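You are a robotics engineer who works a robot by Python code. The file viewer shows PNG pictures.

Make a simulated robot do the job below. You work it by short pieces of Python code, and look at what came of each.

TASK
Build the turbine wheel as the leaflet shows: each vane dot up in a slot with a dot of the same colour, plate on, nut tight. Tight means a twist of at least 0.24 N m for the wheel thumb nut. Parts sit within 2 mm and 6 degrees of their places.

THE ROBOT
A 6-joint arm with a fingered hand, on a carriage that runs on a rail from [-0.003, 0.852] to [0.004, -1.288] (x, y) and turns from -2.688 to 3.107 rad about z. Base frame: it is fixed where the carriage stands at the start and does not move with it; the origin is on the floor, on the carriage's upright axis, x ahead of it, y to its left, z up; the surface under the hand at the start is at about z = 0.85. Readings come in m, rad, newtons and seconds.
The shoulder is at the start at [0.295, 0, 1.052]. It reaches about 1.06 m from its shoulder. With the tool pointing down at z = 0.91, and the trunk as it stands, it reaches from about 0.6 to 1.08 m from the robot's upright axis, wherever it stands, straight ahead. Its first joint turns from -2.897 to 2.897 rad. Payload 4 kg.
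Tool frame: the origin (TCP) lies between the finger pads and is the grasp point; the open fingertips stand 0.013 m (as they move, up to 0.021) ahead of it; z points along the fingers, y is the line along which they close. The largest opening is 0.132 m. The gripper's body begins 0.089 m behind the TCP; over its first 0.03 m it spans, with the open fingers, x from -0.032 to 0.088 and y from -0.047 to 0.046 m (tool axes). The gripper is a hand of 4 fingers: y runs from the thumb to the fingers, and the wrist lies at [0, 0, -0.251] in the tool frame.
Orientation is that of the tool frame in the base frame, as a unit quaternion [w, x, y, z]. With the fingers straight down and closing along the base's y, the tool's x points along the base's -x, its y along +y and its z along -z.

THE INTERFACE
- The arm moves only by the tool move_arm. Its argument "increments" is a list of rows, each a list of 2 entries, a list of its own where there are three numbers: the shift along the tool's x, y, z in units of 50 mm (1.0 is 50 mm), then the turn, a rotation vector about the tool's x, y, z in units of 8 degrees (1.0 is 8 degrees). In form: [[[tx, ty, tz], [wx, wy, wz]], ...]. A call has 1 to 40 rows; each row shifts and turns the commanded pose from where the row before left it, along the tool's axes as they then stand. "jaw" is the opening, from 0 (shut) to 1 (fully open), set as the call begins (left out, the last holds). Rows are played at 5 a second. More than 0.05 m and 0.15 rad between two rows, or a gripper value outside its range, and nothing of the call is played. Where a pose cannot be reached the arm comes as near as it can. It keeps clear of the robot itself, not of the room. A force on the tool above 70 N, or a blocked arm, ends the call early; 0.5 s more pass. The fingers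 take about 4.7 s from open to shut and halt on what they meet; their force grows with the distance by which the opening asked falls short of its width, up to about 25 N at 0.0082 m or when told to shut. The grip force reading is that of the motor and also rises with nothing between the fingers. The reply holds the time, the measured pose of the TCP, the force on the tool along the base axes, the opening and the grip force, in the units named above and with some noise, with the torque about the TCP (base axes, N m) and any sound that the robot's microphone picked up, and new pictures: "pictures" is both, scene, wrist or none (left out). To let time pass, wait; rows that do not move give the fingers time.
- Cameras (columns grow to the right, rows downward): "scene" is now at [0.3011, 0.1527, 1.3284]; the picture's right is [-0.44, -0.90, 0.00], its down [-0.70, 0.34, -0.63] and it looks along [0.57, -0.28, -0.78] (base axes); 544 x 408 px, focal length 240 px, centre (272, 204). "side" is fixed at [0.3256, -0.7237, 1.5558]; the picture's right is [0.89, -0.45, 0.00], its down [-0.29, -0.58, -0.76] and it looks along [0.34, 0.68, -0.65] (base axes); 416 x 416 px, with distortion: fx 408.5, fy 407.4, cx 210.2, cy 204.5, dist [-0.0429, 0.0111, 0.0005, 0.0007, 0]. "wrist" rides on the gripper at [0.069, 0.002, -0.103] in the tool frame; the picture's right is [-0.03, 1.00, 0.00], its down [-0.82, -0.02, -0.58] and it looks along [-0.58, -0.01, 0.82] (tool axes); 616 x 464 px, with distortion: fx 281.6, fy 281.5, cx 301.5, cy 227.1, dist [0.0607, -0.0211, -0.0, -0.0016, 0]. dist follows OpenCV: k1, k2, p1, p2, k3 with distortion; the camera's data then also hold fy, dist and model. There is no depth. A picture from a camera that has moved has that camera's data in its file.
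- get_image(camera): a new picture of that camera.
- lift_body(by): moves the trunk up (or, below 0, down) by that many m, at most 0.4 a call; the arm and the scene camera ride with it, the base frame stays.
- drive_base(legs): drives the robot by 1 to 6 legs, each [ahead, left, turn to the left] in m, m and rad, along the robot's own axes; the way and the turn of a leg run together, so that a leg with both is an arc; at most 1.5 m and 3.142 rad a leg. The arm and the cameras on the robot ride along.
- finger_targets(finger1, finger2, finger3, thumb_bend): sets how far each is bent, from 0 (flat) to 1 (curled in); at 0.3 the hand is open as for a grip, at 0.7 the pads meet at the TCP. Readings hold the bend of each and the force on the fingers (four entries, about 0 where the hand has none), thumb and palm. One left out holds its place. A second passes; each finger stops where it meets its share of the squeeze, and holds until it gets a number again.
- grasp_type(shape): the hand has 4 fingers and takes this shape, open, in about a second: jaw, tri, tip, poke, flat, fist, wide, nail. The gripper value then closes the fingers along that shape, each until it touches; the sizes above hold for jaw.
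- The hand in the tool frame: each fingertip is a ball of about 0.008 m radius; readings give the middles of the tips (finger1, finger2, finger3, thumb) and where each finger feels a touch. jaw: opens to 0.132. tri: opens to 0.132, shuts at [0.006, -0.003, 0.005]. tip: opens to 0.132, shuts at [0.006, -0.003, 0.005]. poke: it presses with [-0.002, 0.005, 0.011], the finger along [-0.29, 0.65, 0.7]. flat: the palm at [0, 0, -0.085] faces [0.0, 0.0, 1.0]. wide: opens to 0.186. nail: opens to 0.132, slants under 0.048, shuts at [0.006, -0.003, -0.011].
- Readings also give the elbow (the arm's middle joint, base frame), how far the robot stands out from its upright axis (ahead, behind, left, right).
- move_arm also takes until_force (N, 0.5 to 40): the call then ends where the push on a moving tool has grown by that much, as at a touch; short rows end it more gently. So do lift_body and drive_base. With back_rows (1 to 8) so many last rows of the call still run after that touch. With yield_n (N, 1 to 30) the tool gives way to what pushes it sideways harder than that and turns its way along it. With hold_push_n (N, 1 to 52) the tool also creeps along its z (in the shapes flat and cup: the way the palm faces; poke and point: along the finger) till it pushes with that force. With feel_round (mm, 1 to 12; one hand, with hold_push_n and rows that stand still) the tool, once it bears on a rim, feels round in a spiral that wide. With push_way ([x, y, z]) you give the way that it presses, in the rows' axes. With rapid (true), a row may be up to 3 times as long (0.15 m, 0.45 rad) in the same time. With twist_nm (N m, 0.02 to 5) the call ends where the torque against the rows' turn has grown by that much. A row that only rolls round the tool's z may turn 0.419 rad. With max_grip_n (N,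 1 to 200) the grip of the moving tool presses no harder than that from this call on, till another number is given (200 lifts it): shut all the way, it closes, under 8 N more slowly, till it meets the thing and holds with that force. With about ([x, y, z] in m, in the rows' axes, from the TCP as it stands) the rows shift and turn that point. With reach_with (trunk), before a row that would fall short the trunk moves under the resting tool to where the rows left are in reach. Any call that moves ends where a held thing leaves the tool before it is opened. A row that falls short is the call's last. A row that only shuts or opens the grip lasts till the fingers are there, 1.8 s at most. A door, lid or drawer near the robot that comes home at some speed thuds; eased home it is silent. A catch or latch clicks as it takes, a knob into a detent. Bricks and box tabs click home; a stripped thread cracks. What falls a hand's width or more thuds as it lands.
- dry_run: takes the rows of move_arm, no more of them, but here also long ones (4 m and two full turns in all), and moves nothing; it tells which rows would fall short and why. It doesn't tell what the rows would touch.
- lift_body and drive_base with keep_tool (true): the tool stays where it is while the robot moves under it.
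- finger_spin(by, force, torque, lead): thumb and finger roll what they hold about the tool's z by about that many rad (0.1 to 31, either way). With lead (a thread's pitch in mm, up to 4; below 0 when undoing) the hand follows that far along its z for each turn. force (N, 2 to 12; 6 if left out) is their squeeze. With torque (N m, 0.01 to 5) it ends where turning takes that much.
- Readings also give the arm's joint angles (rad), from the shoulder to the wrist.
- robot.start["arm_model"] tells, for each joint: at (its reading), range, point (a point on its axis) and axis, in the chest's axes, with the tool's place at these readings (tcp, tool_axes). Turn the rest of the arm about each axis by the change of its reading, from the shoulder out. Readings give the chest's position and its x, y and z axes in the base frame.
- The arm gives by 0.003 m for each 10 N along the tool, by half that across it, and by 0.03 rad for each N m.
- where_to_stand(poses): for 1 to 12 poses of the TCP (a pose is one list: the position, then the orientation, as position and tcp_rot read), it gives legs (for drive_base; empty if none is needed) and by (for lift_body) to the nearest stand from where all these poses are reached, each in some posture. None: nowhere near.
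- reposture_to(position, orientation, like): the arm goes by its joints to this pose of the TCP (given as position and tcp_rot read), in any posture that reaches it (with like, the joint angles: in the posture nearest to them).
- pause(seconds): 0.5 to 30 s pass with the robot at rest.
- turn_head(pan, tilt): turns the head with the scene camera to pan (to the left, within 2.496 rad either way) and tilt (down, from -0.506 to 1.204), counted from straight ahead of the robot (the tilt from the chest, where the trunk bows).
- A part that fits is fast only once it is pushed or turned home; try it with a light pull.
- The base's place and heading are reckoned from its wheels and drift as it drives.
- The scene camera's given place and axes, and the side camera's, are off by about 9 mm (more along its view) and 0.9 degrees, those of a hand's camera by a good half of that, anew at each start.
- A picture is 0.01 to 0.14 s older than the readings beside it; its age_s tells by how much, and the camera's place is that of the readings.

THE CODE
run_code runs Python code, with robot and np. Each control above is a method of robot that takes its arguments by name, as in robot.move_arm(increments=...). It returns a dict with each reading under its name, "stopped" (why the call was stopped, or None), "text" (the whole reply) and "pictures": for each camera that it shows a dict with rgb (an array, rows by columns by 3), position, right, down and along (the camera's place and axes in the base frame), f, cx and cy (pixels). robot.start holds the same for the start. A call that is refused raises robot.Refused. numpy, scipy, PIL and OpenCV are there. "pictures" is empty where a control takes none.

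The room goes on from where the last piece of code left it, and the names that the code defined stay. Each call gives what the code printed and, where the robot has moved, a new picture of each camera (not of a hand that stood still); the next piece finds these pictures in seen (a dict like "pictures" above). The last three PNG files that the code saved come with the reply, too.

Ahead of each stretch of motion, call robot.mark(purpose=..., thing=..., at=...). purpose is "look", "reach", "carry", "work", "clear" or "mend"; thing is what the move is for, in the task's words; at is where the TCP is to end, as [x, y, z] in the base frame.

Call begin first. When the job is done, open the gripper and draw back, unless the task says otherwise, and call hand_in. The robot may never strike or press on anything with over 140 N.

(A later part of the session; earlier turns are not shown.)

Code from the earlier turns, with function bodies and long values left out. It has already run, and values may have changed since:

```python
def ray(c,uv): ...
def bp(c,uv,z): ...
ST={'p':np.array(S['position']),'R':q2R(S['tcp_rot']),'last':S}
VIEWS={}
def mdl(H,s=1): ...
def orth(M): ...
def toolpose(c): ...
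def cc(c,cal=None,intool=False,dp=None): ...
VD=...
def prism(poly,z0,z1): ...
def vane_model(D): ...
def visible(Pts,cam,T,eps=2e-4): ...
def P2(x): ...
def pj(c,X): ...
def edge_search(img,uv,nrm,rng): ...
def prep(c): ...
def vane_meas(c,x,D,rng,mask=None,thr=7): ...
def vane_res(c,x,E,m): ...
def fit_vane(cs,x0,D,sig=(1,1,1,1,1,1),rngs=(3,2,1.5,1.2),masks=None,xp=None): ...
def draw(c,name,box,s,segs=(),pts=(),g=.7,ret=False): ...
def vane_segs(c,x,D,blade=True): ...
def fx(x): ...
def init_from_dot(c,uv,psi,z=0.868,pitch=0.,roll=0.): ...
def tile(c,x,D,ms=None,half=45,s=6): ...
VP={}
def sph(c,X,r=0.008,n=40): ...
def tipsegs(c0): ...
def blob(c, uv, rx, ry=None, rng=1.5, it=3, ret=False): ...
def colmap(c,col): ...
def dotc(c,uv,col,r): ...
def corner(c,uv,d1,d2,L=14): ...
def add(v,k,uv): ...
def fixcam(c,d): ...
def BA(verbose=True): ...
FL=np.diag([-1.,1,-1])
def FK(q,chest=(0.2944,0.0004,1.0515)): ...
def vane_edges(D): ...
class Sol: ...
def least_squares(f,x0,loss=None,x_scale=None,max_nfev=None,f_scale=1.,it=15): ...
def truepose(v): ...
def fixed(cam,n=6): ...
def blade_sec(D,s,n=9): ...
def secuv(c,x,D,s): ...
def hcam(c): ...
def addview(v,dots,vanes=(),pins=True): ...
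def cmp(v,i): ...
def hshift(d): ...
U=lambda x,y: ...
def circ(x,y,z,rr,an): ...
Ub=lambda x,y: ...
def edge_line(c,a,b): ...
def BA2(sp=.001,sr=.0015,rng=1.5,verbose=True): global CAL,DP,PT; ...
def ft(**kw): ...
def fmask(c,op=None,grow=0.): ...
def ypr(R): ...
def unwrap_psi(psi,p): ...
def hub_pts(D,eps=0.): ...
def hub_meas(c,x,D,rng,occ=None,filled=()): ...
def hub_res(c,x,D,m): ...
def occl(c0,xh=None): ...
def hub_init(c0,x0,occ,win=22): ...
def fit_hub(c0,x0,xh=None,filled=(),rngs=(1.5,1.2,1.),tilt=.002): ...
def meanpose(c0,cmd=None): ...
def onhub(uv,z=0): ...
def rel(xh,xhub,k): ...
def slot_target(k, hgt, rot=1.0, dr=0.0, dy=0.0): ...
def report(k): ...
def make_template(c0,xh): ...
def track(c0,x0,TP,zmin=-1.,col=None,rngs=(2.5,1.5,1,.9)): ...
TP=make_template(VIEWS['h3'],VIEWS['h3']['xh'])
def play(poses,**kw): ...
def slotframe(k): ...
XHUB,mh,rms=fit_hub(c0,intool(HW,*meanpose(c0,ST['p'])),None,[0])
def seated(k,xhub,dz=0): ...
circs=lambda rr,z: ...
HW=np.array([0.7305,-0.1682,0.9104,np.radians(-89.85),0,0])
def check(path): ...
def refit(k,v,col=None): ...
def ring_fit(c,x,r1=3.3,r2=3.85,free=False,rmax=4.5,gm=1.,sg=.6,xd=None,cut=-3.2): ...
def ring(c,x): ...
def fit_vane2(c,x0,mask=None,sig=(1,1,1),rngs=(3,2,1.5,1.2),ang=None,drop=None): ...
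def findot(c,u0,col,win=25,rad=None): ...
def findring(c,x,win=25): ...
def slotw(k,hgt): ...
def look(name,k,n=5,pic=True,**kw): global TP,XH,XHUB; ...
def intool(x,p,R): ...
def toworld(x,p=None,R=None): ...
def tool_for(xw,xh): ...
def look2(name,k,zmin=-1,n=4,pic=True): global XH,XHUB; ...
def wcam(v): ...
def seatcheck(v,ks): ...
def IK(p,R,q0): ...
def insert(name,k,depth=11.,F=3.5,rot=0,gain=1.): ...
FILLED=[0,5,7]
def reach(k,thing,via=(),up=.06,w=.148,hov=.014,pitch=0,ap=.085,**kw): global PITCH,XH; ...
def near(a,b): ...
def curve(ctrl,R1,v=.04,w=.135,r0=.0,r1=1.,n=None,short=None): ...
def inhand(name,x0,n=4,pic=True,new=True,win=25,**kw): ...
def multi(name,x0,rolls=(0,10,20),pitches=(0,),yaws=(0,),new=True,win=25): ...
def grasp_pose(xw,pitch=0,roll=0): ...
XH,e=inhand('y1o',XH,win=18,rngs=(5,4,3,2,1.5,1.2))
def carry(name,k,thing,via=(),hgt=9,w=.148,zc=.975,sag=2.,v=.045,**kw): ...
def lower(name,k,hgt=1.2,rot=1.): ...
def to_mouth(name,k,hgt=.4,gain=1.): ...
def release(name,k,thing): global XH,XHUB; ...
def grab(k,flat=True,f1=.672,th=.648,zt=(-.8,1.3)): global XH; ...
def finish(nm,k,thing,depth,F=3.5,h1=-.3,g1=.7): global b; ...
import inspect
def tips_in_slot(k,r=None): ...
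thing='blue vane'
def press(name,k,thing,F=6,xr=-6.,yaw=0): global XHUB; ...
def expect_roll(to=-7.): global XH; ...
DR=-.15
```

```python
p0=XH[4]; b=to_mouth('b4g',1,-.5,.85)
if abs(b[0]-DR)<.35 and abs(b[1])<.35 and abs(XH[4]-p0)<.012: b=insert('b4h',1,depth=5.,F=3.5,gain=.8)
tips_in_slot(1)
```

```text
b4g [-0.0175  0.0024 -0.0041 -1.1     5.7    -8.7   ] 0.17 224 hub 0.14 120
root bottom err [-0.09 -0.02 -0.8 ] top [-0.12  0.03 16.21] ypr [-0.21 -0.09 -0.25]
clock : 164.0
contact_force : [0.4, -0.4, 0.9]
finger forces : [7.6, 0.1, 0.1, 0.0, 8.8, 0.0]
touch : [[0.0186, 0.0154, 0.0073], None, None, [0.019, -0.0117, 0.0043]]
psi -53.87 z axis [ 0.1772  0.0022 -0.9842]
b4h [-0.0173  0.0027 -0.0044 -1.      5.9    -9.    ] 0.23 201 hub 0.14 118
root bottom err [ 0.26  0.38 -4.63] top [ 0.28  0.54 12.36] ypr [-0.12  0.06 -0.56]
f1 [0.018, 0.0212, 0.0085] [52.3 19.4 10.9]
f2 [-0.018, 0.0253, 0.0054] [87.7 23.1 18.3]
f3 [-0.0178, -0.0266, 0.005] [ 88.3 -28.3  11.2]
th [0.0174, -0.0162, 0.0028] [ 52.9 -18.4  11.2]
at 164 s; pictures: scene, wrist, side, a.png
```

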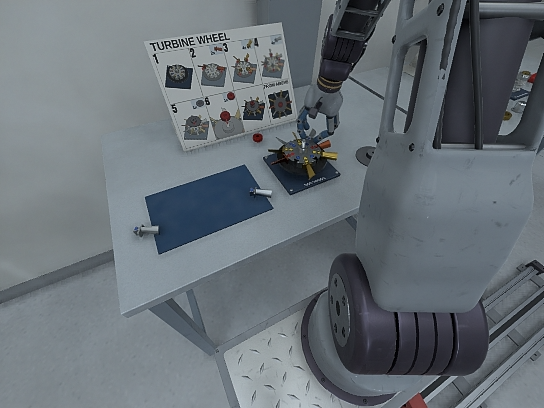

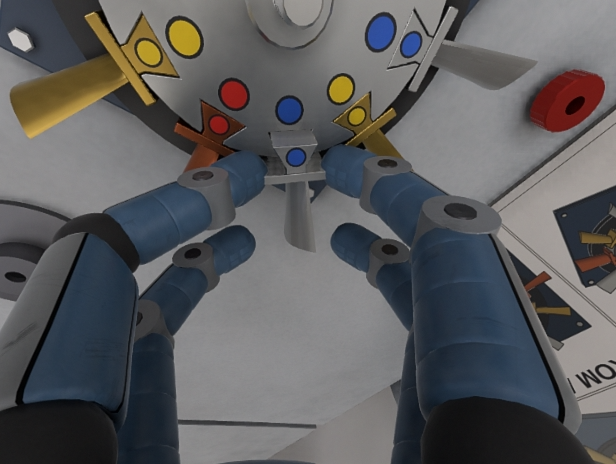

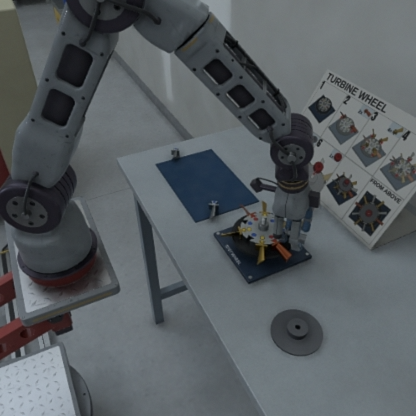

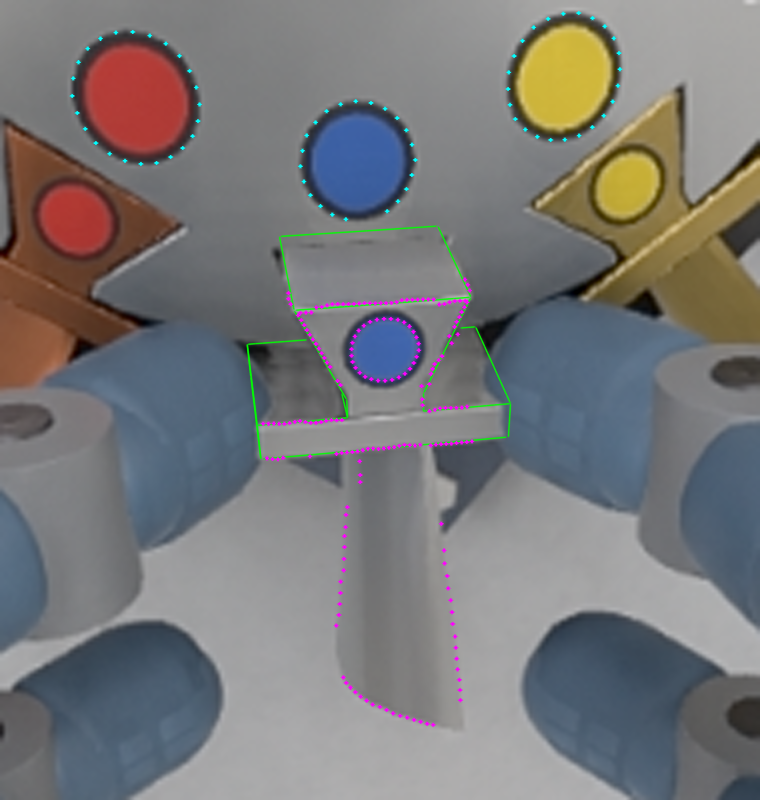

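```python
src=inspect.getsource(release).replace("min(.59,","min(.605,"); exec(src)
b=release('b4r',1,thing); tips_in_slot(1)
```

```text
[0.0, 0.0, 0.1, 0.0, 4.3, 0.0] [-1.2, -1.1, 2.5]
b4r in hand [-0.0161  0.0024 -0.0115 -1.6    13.1    -9.2   ] n 136 rms 0.39 ring 4.1 sc 4.5 grip pt [ 1.84  2.27 -7.  ]
root bottom err [ 0.13 -0.13 -9.88] top [2.55 0.4  5.89] ypr [-0.34  8.44 -1.98]
f1 [0.0179, 0.0254, 0.0083] [52.5 22.8 12.5]
f2 [-0.018, 0.0253, 0.0054] [88.  22.4 18.9]
f3 [-0.0178, -0.0266, 0.005] [ 88.6 -29.   11.9]
th [0.0182, -0.0242, 0.0062] [ 52.8 -26.6   7.5]
at 165 s; pictures: scene, wrist, side, b.png
```

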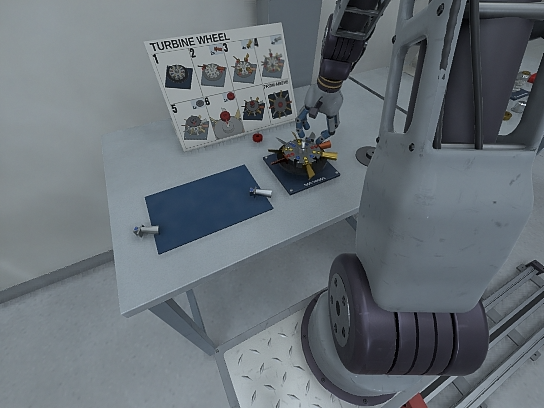

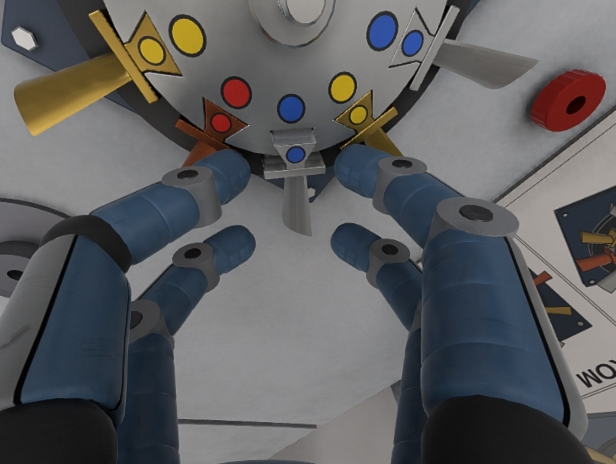

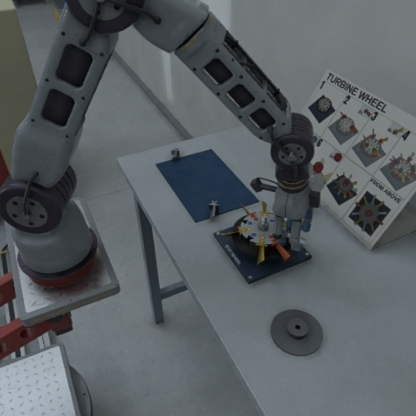

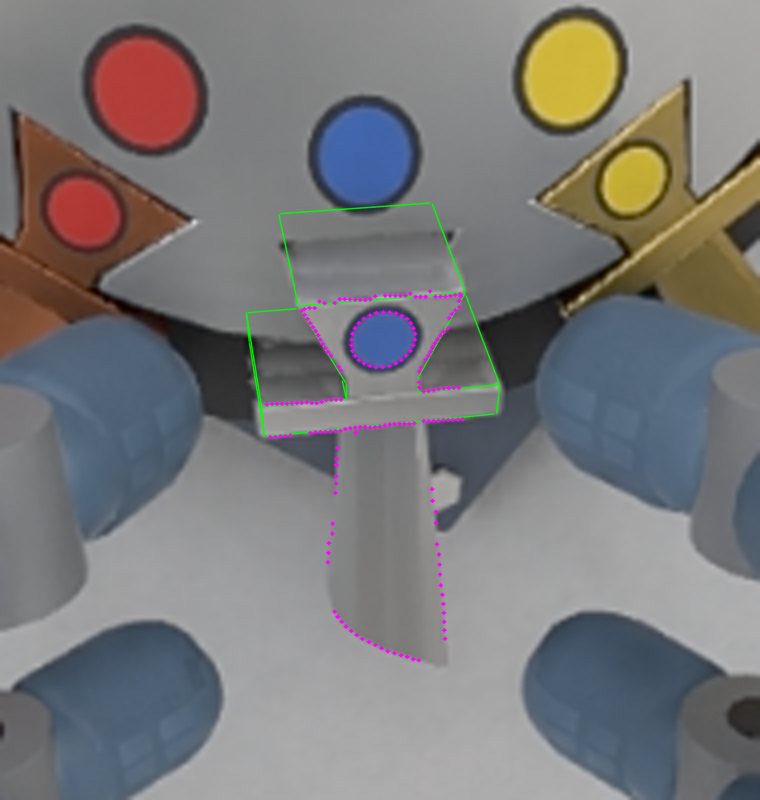

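```python
r=press('b4p',1,thing); seatcheck('b4p',[9,0,2,3]); print(FILLED)
```

```text
[-0.9, 0.5, 0.0] [0.1, 0.1, 0.1, 0.0, 0.5, 0.0] [0.0182, -0.0242, 0.0062]
>> stopped in row 4: the force on the tool changed by as much as was asked; the commanded pose now lies on the row's line, as far along as the tool got
clock : 168.3
contact_force : [0.1, 0.0, 1.0]
finger forces : [0.1, 0.0, 0.0, 0.0, 1.8, 0.0]
touch : [None, None, None, [0.0228, -0.025, 0.0148]]
psi -53.9 z axis [ 0.1542 -0.0309 -0.9876]
thumb centre in hub frame r 46.2 z 11.6
seated 9 [ 0.16 -0.03 -1.2 ] [ 0.1 -0.   0.4] 239
seated 0 [-0.07  0.02 -0.69] [-0.8  0.1 -0.3] 144
seated 2 [ 0.14  0.19 -0.44] [ 1.5  0.3 -0.8] 132
seated 3 [-0.06 -0.05 -0.82] [-0.3 -0.4 -0.6] 181
[0, 5, 7, 9, 2, 4, 3, 1]
at 168 s; pictures: scene, wrist, side, a.png
```

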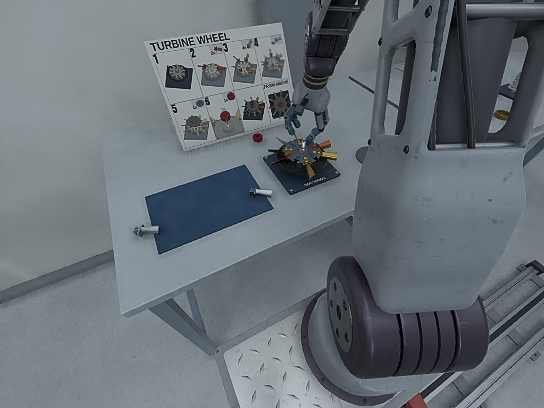

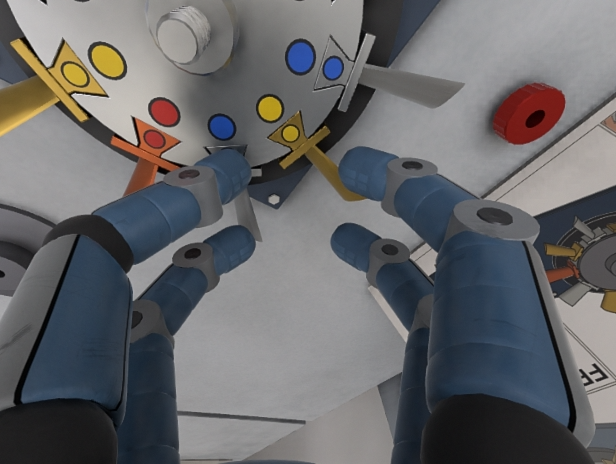

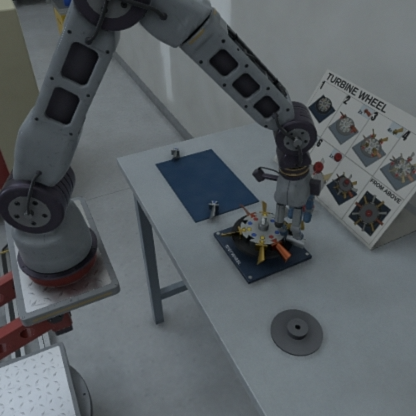

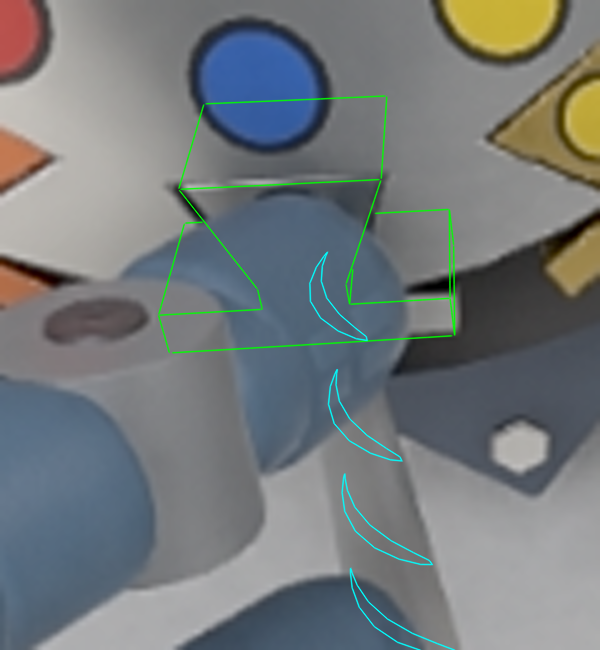

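```python
VP['b2'][5]=.03
e=reach('b2',thing,via=[[.785,.02,.99]],up=.055,pitch=-4,hov=.015)
```

```text
18 [0.6883 0.2768 0.8709]
clock : 172.2
contact_force : [-0.4, 0.1, 0.4]
joint angles : [-0.639, 0.478, 0.0, 2.002, -0.075, 0.714, 1.292]
psi -124.05 z axis [-0.0143 -0.071  -0.9974]
b2a in hand [-0.0198  0.001  -0.0205  2.8    -2.     -1.5   ] n 197 rms 0.31 ring 3.8 sc 5.7 grip pt [ -1.72   1.03 -16.01]
read-cmd [-1.1 -0.5  1.4] world [   0.7       0.2922    0.8652 -121.4      -5.9      -0.1   ] [   0.6993    0.2929    0.865  -124.1      -5.5       1.7   ]
at 172 s; pictures: scene, wrist, side, a.png
```

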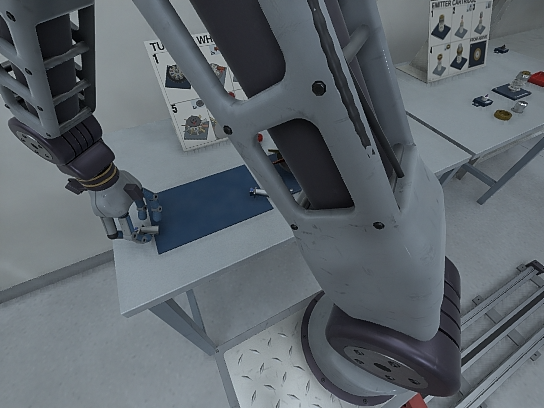

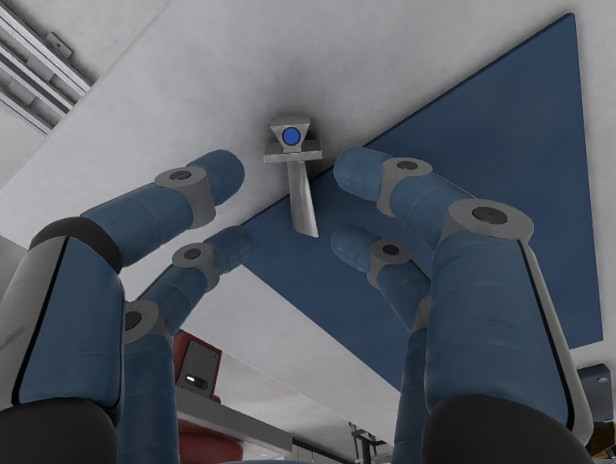

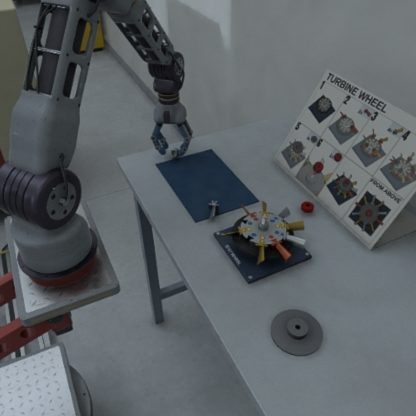

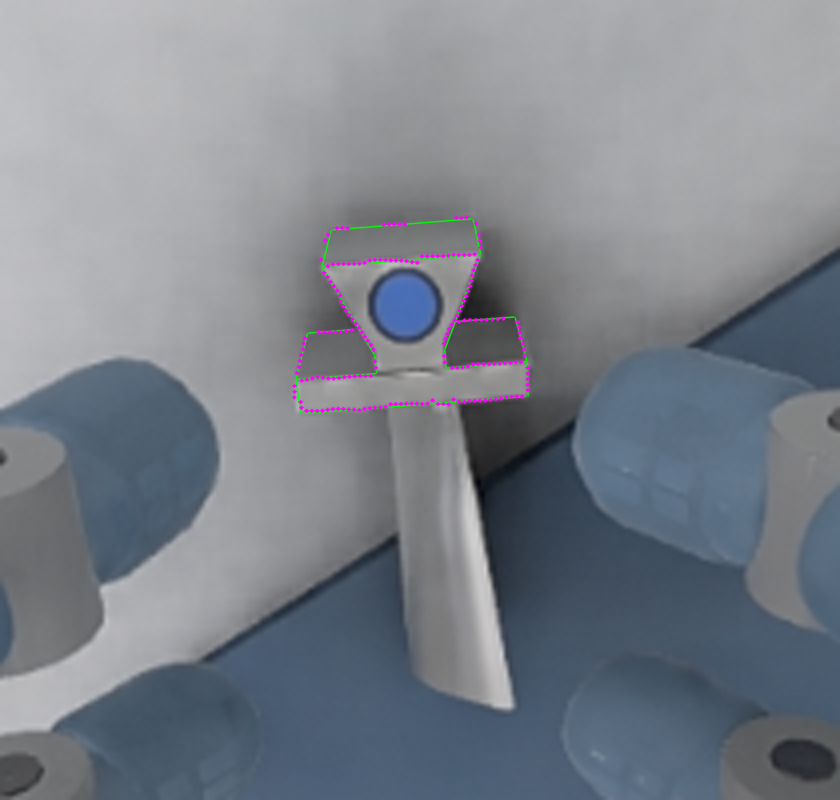

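```python
e=grab('b2',flat=False,zt=(-.3,1.3))
```

```text
b2b in hand [-0.0181  0.0004 -0.0038  0.     -2.     -0.1   ] n 226 rms 0.31 ring 3.5 sc 5.6 grip pt [0.01 0.37 0.69]
clock : 174.5
contact_force : [-0.8, 1.0, 0.7]
finger forces : [7.1, 0.1, 0.1, 0.0, 8.0, 0.0]
fingertips : [[0.0179, 0.0204, 0.0082], [-0.018, 0.0253, 0.0054], [-0.0178, -0.0266, 0.005], [0.0179, -0.0172, 0.0054]]
touch : [[0.018, 0.0154, 0.007], None, None, [0.0183, -0.0111, 0.0061]]
psi -121.43 z axis [-0.0357 -0.0589 -0.9976]
b2c in hand [-0.0179  0.0008 -0.0036  0.8    -0.9    -2.6   ] n 189 rms 0.32 ring 3.1 sc 5.7 grip pt [0.24 0.8  0.87]
at 175 s; pictures: scene, wrist, side, a.png
```

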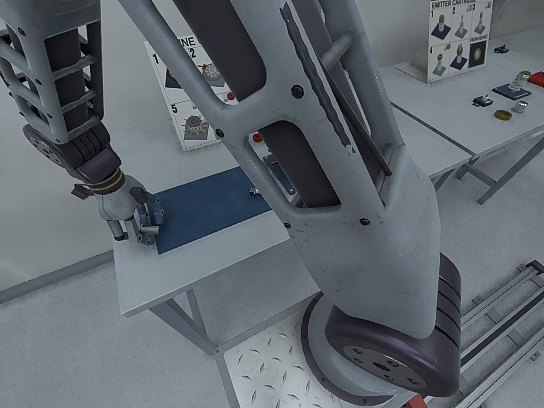

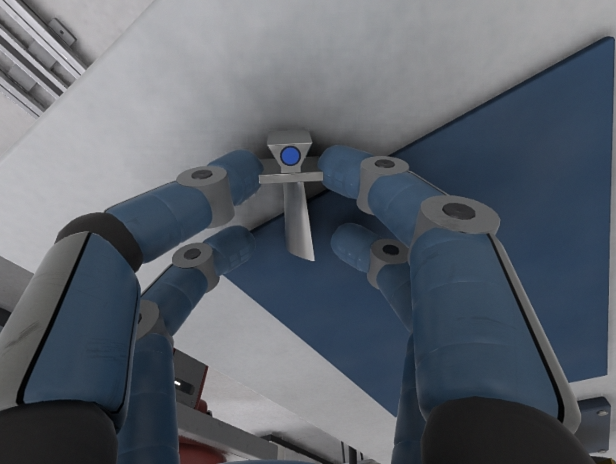

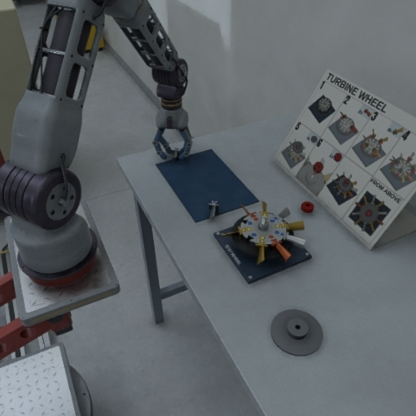

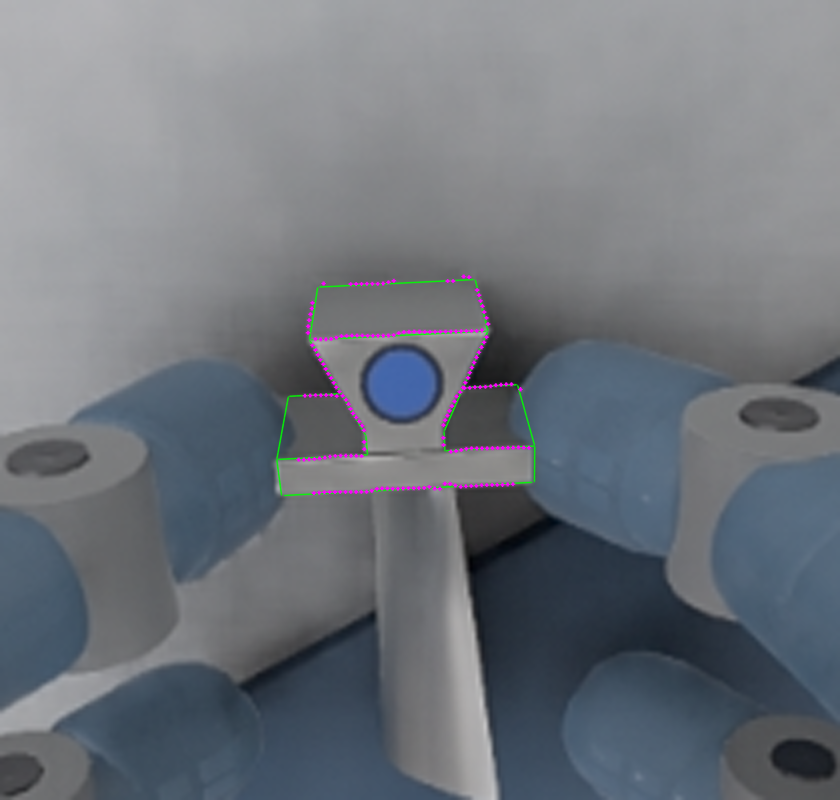

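```python
expect_roll()
b=carry('b2',8,thing,via=[[.67,.04,.975]],hgt=10,sag=5,v=.04,zc=.975)
```

```text
19 [ 0.6614 -0.1865  0.9421]
clock : 178.7
contact_force : [0.2, -0.1, -0.7]
finger forces : [7.2, 0.0, 0.0, 0.0, 7.2, 0.0]
joint angles : [0.387, 0.227, 0.0, 2.227, -0.22, 0.675, 1.045]
psi -162.6 z axis [-0.0294 -0.1358 -0.9903]
b2e in hand [-0.0177  0.0031 -0.0038  0.3     3.4    -6.8   ] n 202 rms 0.39 ring 3.1 sc 5.2 grip pt [0.4  3.04 0.7 ]
hub rms 0.13 161 [  0.7303  -0.167    0.9091 -89.8     -0.       0.    ] read-cmd [ 0.4 -0.6 -0.1]
root bottom err [-0.14  1.57 11.05] top [-0.31  1.52 28.12] ypr [-0.12 -0.59  0.13]
at 179 s; pictures: scene, wrist, side, a.png
```

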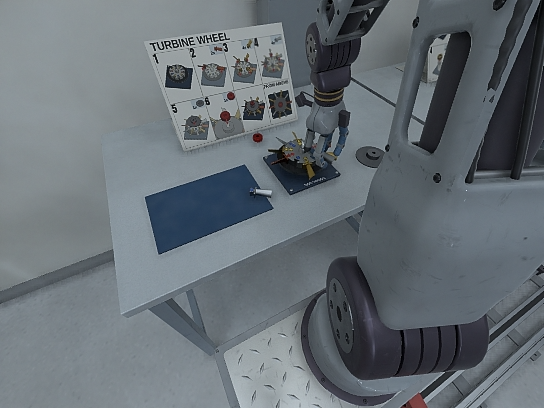

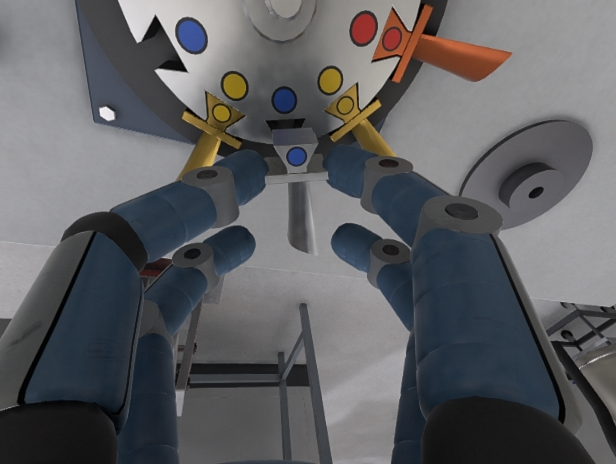

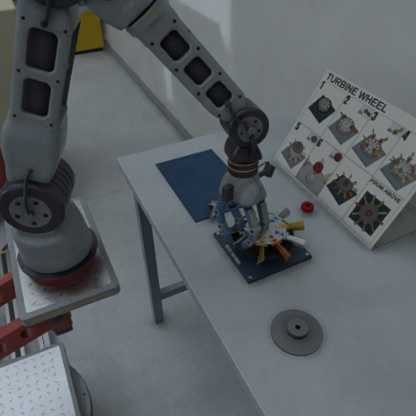

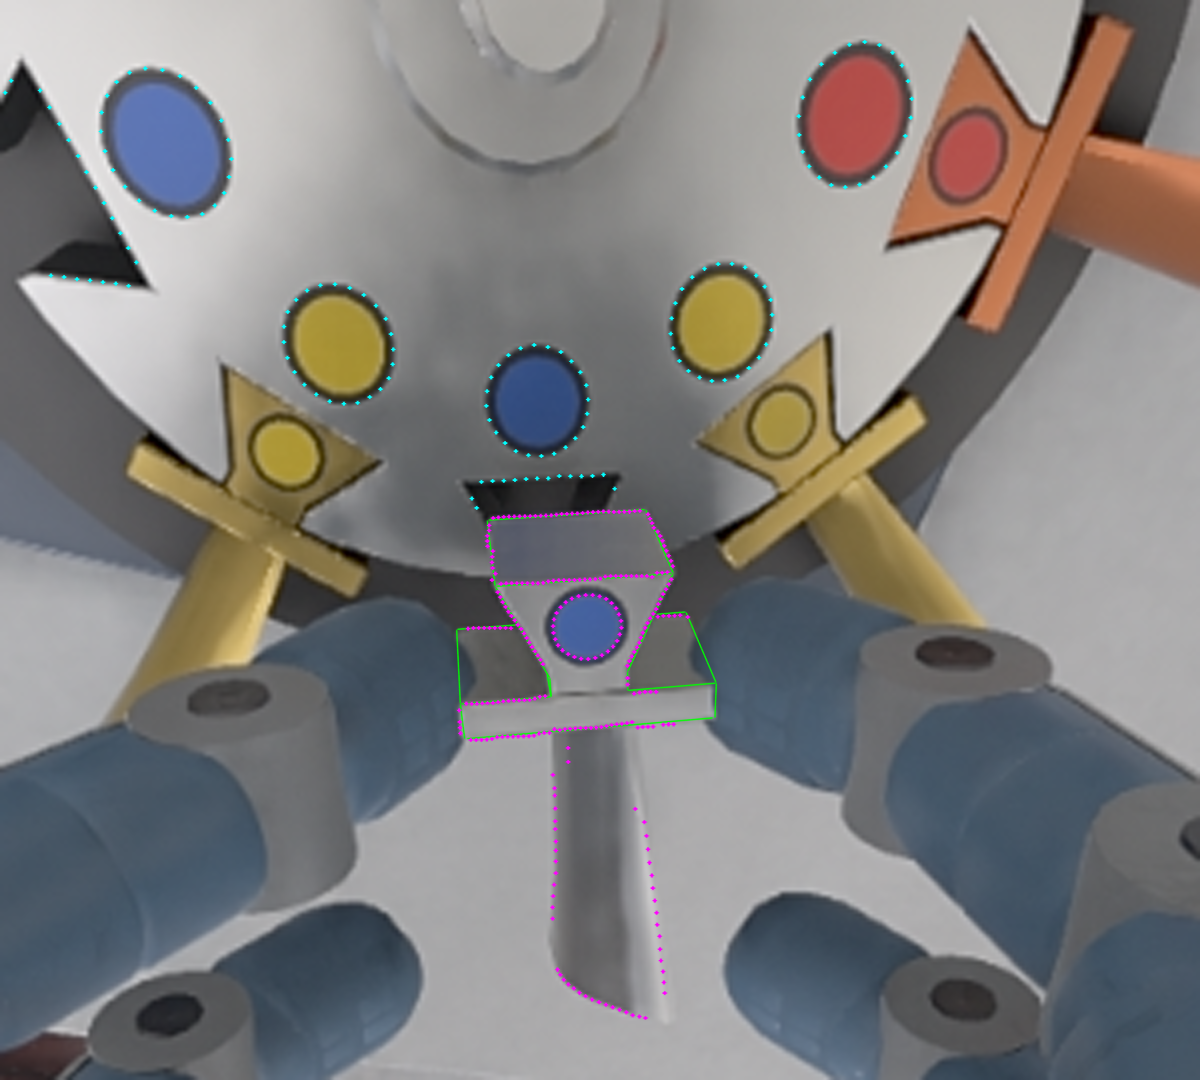

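```python
DR=-.1
b=lower('b2f',8,0.8); tips_in_slot(8)
```

```text
clock : 179.7
contact_force : [-1.4, -0.3, 0.3]
finger forces : [7.2, 0.1, 0.0, 0.0, 7.3, 0.0]
psi -162.67 z axis [-0.018  -0.132  -0.9911]
b2f [-0.0176  0.0031 -0.0039  0.3     3.3    -6.8   ] 0.11 228 hub 0.15 146
root bottom err [-0.25 -0.02 -0.12] top [-0.26 -0.07 16.88] ypr [-0.1  -0.04  0.14]
f1 [0.0183, 0.0205, 0.008] [52.  17.7 14.8]
f2 [-0.018, 0.0253, 0.0054] [88.1 21.7 20.1]
f3 [-0.0178, -0.0266, 0.005] [ 87.5 -29.9  14.2]
th [0.0179, -0.0164, 0.0048] [ 52.  -19.3  13.6]
at 180 s; pictures: scene, wrist, side, a.png
```

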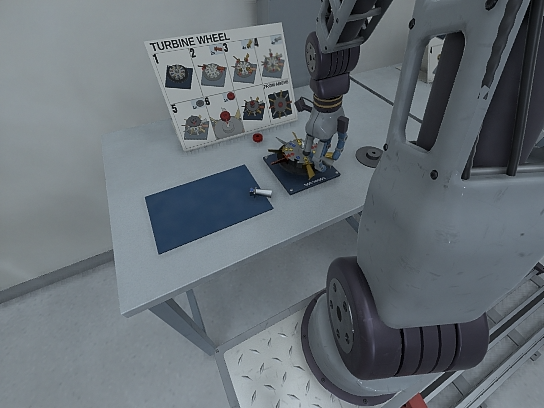

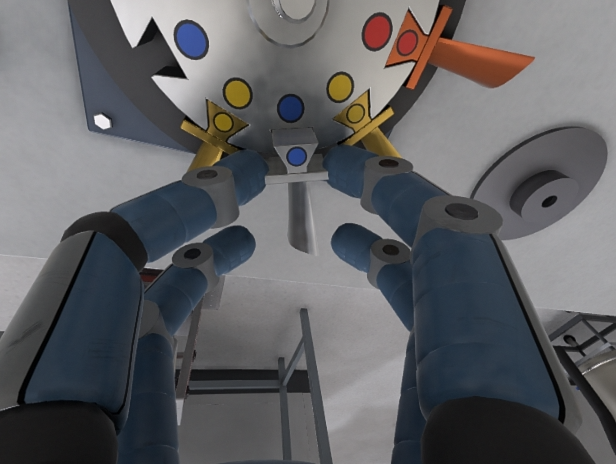

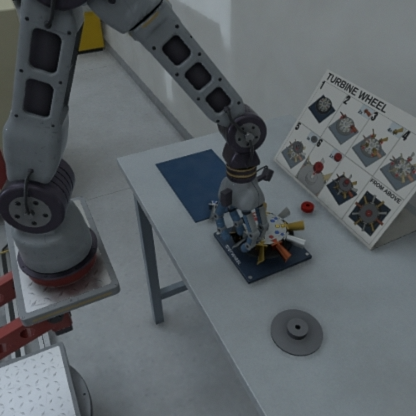

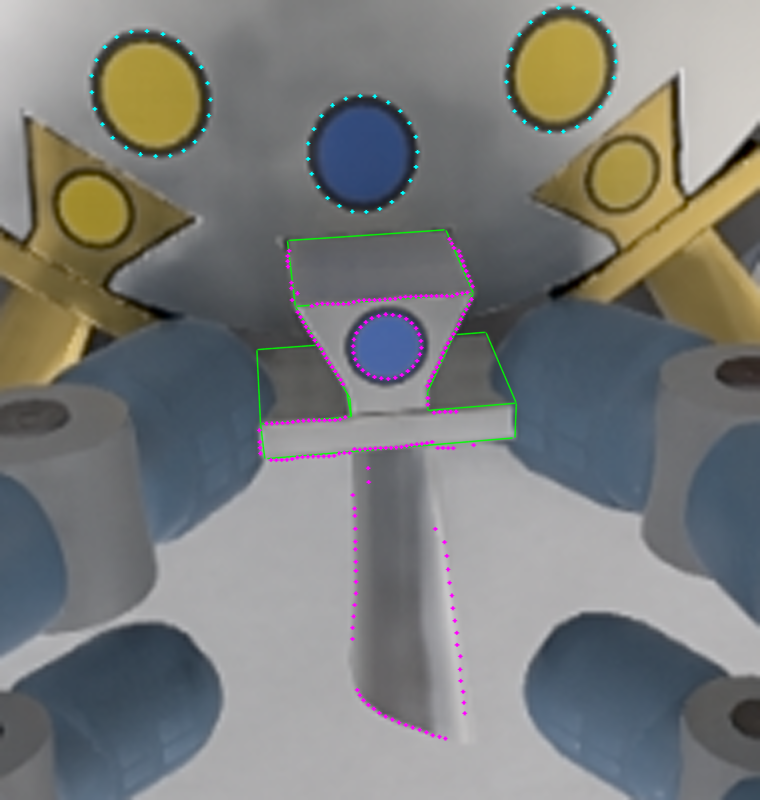

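```python
b=insert('b2h',8,depth=5.,F=3.5,gain=.8); tips_in_slot(8)
```

```text
>> stopped in row 4: the force on the tool changed by as much as was asked; the commanded pose now lies on the row's line, as far along as the tool got
clock : 181.4
contact_force : [0.0, -6.9, 5.4]
finger forces : [4.6, 0.0, 0.0, 0.0, 12.7, 0.1]
touch : [[0.0194, 0.013, 0.0065], None, None, [0.0192, -0.0191, 0.0097]]
psi -162.78 z axis [-0.0162 -0.1317 -0.9912]
b2h [-0.0178  0.0001 -0.0035  0.5     0.9    -6.2   ] 0.26 213 hub 0.16 144
root bottom err [-0.06 -0.39 -3.42] top [-0.73 -0.67 13.84] ypr [-0.27 -2.24  0.85]
f1 [0.0181, 0.0177, 0.0079] [51.9 17.4 11.6]
f2 [-0.018, 0.0253, 0.0054] [87.9 24.  17. ]
f3 [-0.0178, -0.0266, 0.005] [ 87.2 -27.5  11. ]
th [0.0193, -0.0193, 0.0055] [ 50.3 -19.6   9.4]
at 181 s; pictures: scene, wrist, side, a.png
```

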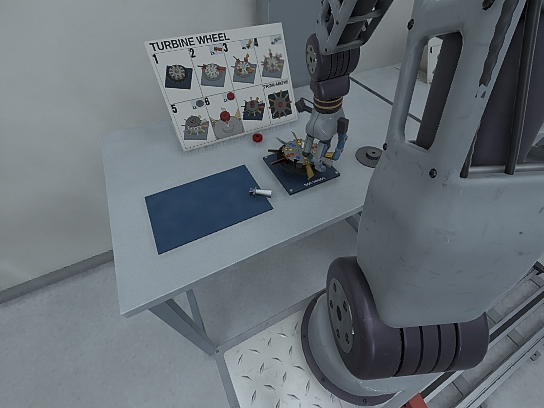

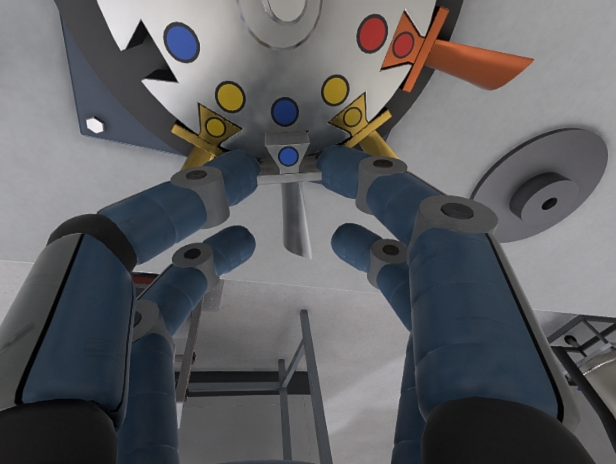

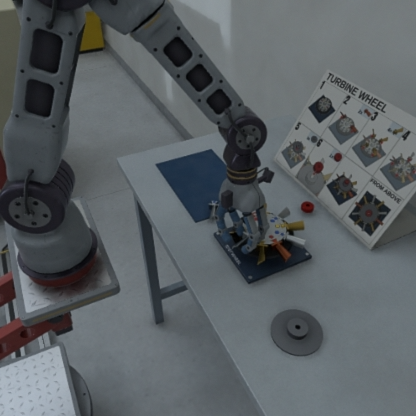

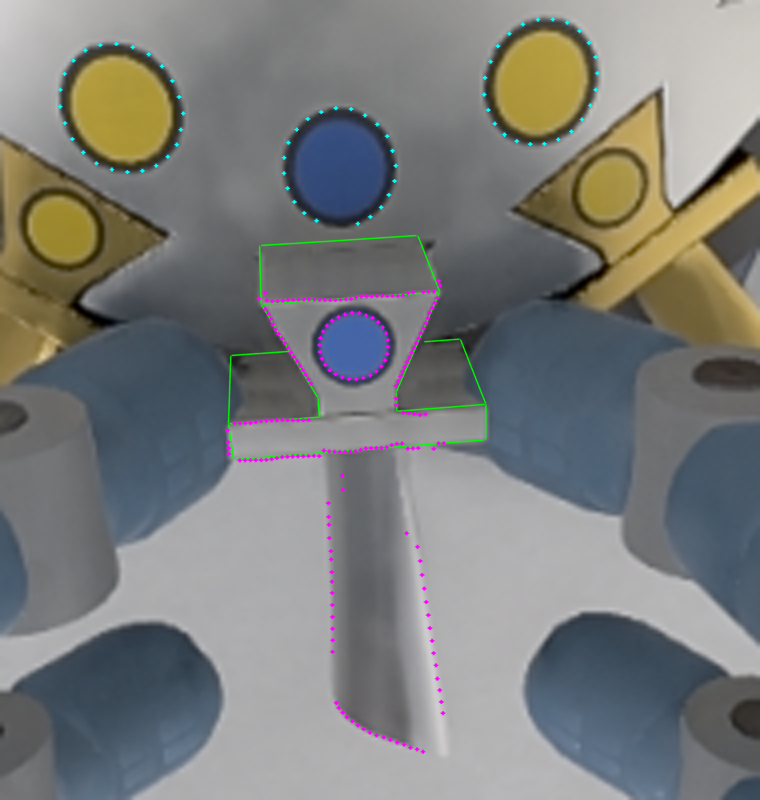

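```python
b=release('b2r',8,thing); tips_in_slot(8)
```

```text
[0.0, 0.0, 0.1, 0.0, 0.0, 0.1] [0.2, 0.0, -0.4]
Traceback (most recent call last):
  File "code129", line 1, in <module>
    b=release('b2r',8,thing); tips_in_slot(8)
  File "code74", line 4, in inhand
    d=P2(x0)[0]+P2(x0)[1]@[-.007,0,0]; u,sc=findring(h,x0,win); assert sc>3.2,('no dot',sc); x0[:3]+=bp(h,u,d[2])-d
                                                                       ^^^^^^
AssertionError: ('no dot', np.float64(2.9640889872487377))
at 183 s; pictures: scene, wrist, side
```

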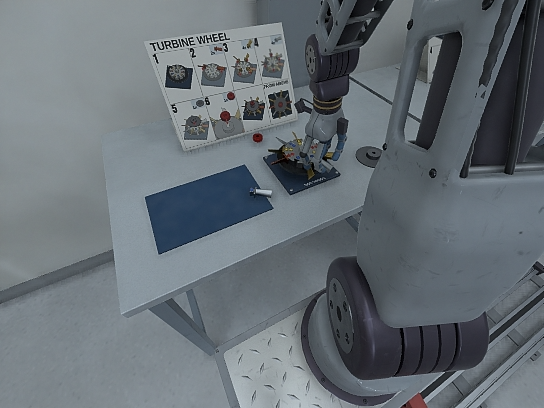

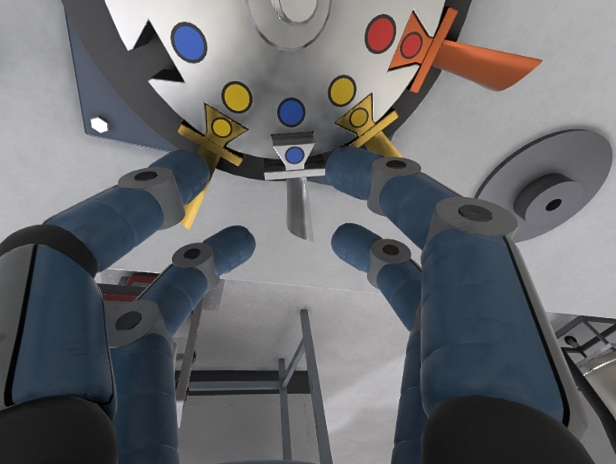

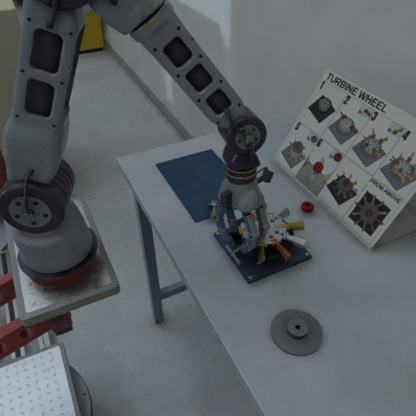

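```python
def refit_rel(name,k):
    global XH,XHUB
    c0=VIEWS[name]; h=hcam(c0); XHUB,mh,rms2=fit_hub(c0,intool(HW,*meanpose(c0,ST['p'])),None,FILLED+[k]); c0['xhub']=XHUB
    best=None
    for z in (.002,.005,.008):
        x0=seated(k,XHUB).copy(); x0[:3]+=P2(x0)[1]@[.002,0,z]; x0[4]+=np.radians(7)
        u,sc=findring(h,x0,10); d=P2(x0)[0]+P2(x0)[1]@[-.007,0,0]; x0[:3]+=bp(h,u,d[2])-d
        x,m,rms=track(c0,x0,TP,-.001)
        if best is None or len(m)/(rms+.3)>best[0]: best=(len(m)/(rms+.3),x,m)
    XH=c0['xh']=best[1]; draw(h,'b.png',(170,70,390,270),4,vane_segs(h,XH,VD,False),[(best[2],(255,0,255))]); return report(k)
b=refit_rel('b2r',8); tips_in_slot(8); print(ST['last']['bend'])
```

```text
root bottom err [ -0.25   0.03 -10.7 ] top [ 1.78 -0.1   5.31] ypr [0.08 7.04 0.47]
f1 [0.0186, 0.023, 0.0061] [51.2 20.1 13. ]
f2 [-0.018, 0.0253, 0.0054] [87.8 21.8 16.1]
f3 [-0.0178, -0.0266, 0.005] [ 87.2 -29.8  10.3]
th [0.0192, -0.0413, 0.0058] [ 50.2 -43.8   5.6]
[0.61, 0.59, 0.59, 0.51]
at 183 s; pictures: b.png
```

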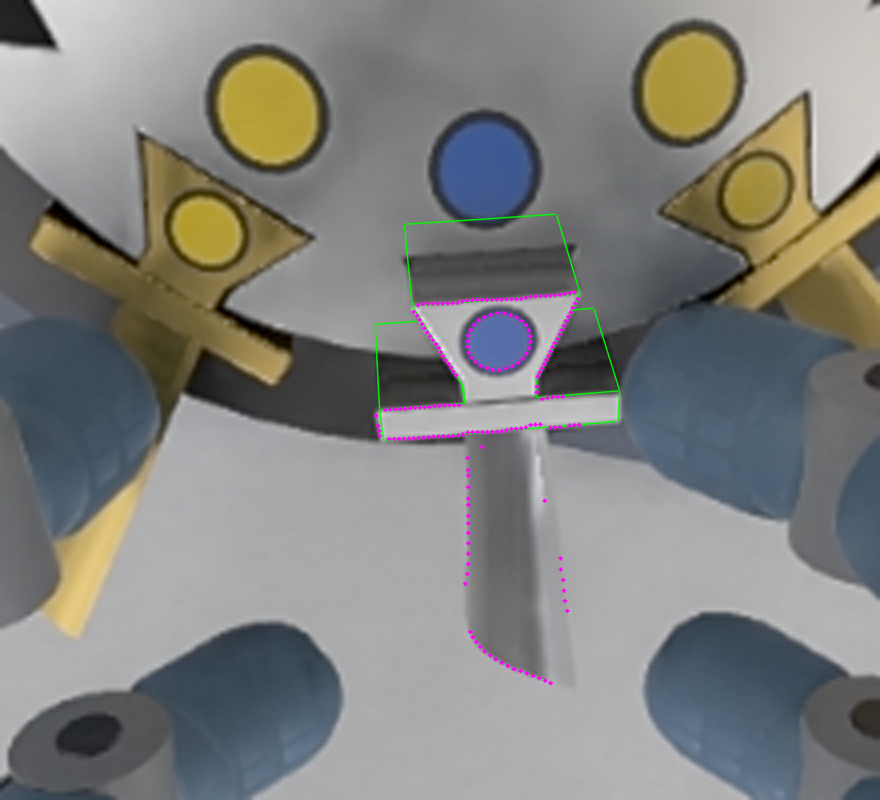

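```python
r=press('b2p',8,thing); seatcheck('b2p',[7,9,0]); print(FILLED)
```

```text
[0.2, 0.2, -0.7] [0.1, 0.0, 0.0, 0.1, 0.0, 0.0] [0.0187, -0.045, 0.0059]
>> stopped in row 5: the force on the tool changed by as much as was asked; the commanded pose now lies on the row's line, as far along as the tool got
clock : 185.8
contact_force : [0.7, -1.2, 0.8]
finger forces : [0.1, 0.1, 0.1, 0.1, 0.9, 0.0]
touch : [None, None, None, [0.0223, -0.0525, 0.0139]]
psi -161.77 z axis [-0.0787 -0.1361 -0.9876]
thumb centre in hub frame r 45.6 z 10.6
seated 7 [ 0.57 -0.46 -0.81] [-1.9  0.8 -0.1] 148
seated 9 [ 0.31 -0.13 -1.11] [-0.  -0.3 -0.6] 138
seated 0 [-0.13 -0.04 -0.72] [-0.4 -0.9 -0.5] 143
[0, 5, 7, 9, 2, 4, 3, 1, 8]
at 186 s; pictures: scene, wrist, side, a.png
```

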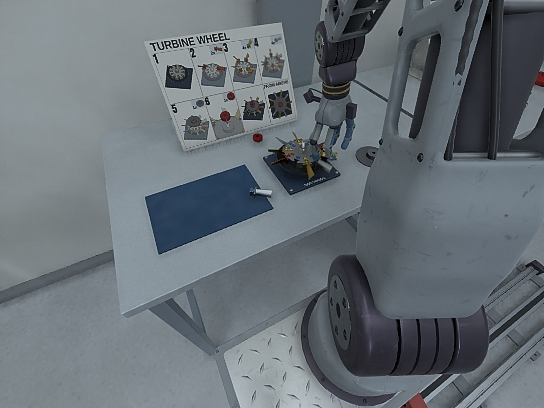

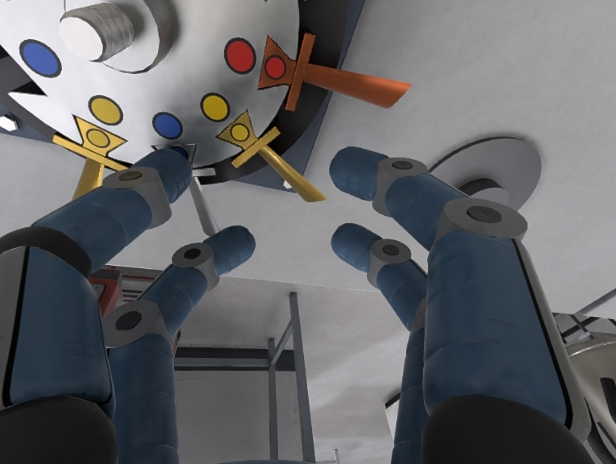

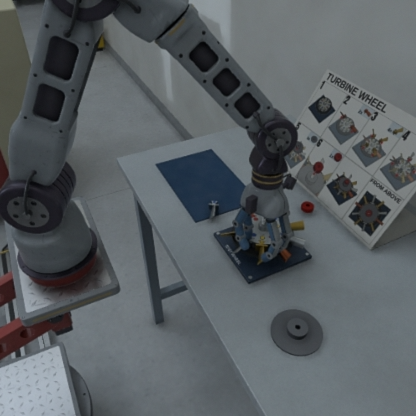

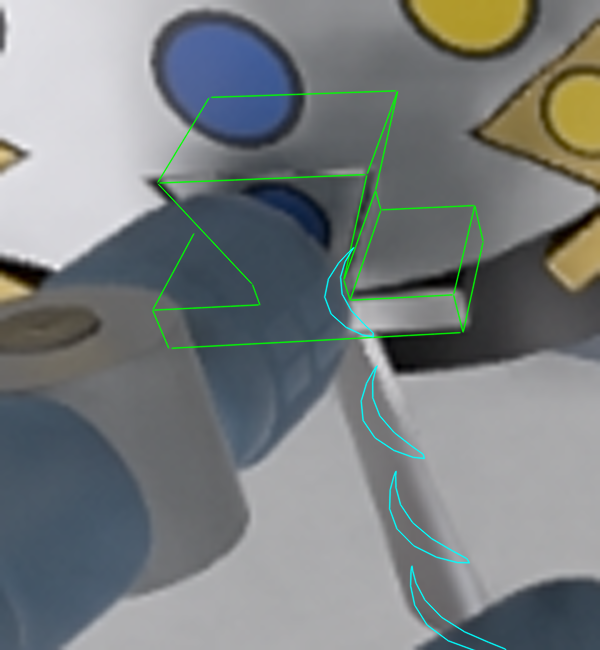

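```python
h=hcam(VIEWS['b4a']); print(VD)
def onx(uv,x):
    d=np.ravel(ray(h,np.array(uv,float))); o=np.array(h['position']); return o+d*(x-o[0])/d[0]
for uv in [(408,165),(489,215),(179,176)]: print(onx(uv,-.028).round(4))
for uv in [(390,250),(193,254),(133,320)]: print(onx(uv,.008).round(4))
g,Rt=grasp_pose(VP['b3']); H_=Rt@FL
tipw=np.array([HW[0],HW[1]+.1025,.91]); print('blade tip in hand',[(H_.T@(tipw+[dx,0,0]-g)).round(4) for dx in(-.009,.009)])
```

```text
{'Lr': np.float64(11.466228106090165), 'wb': np.float64(8.188150884796379), 'wn': np.float64(3.7803845868160257), 'ln': np.float64(1.9765396015636911), 'tp': np.float64(3.8384403748848506), 'wp': np.float64(12.607635960932754), 'H': np.float64(17.026163472885006), 'xd': np.float64(6.964703291913881), 'rd': 3.9, 'Lb': 41.0, 'c0': 17.5, 'c1': 20.5, 'a0': 15.0, 'a1': 38.0, 'cam': 0.15, 'th': 0.1, 'yo': 1.2, 'zo': 0.3, 'y1': 0.0, 'z1': 0.3}
[-0.028   0.0383  0.0154]
[-0.028   0.0472  0.0446]
[-0.028  -0.0317  0.0199]
[0.008  0.039  0.0135]
[ 0.008  -0.0383  0.0135]
[ 0.008  -0.0466  0.0436]
blade tip in hand [array([0.0154, 0.0667, 0.0368]), array([0.0047, 0.0812, 0.0368])]
at 186 s; pictures: none, as the robot has not moved
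```

```python
GP=np.array([.0001,0,-.0002])
e=reach('b3',thing,via=[[.665,-.08,.985]],up=.045,ap=.11)
```

```text
10 [ 0.677  -0.012   0.8735]
clock : 188.3
contact_force : [0.5, -0.8, -0.4]
joint angles : [0.033, 0.288, 0.0, 2.332, 0.003, 0.518, 0.6]
psi -126.51 z axis [ 0.0027  0.0036 -1.    ]
b3a in hand [-0.0183  0.0008 -0.0208  0.5     0.2    -0.    ] n 215 rms 0.32 ring 3.8 sc 5.6 grip pt [ -0.24   0.79 -15.98]
read-cmd [-0.2 -0.2  2.1] world [   0.6895    0.0036    0.8686 -126.        0.4       0.    ] [   0.6888    0.004     0.8687 -126.5       0.        0.    ]
at 188 s; pictures: scene, wrist, side, a.png
```

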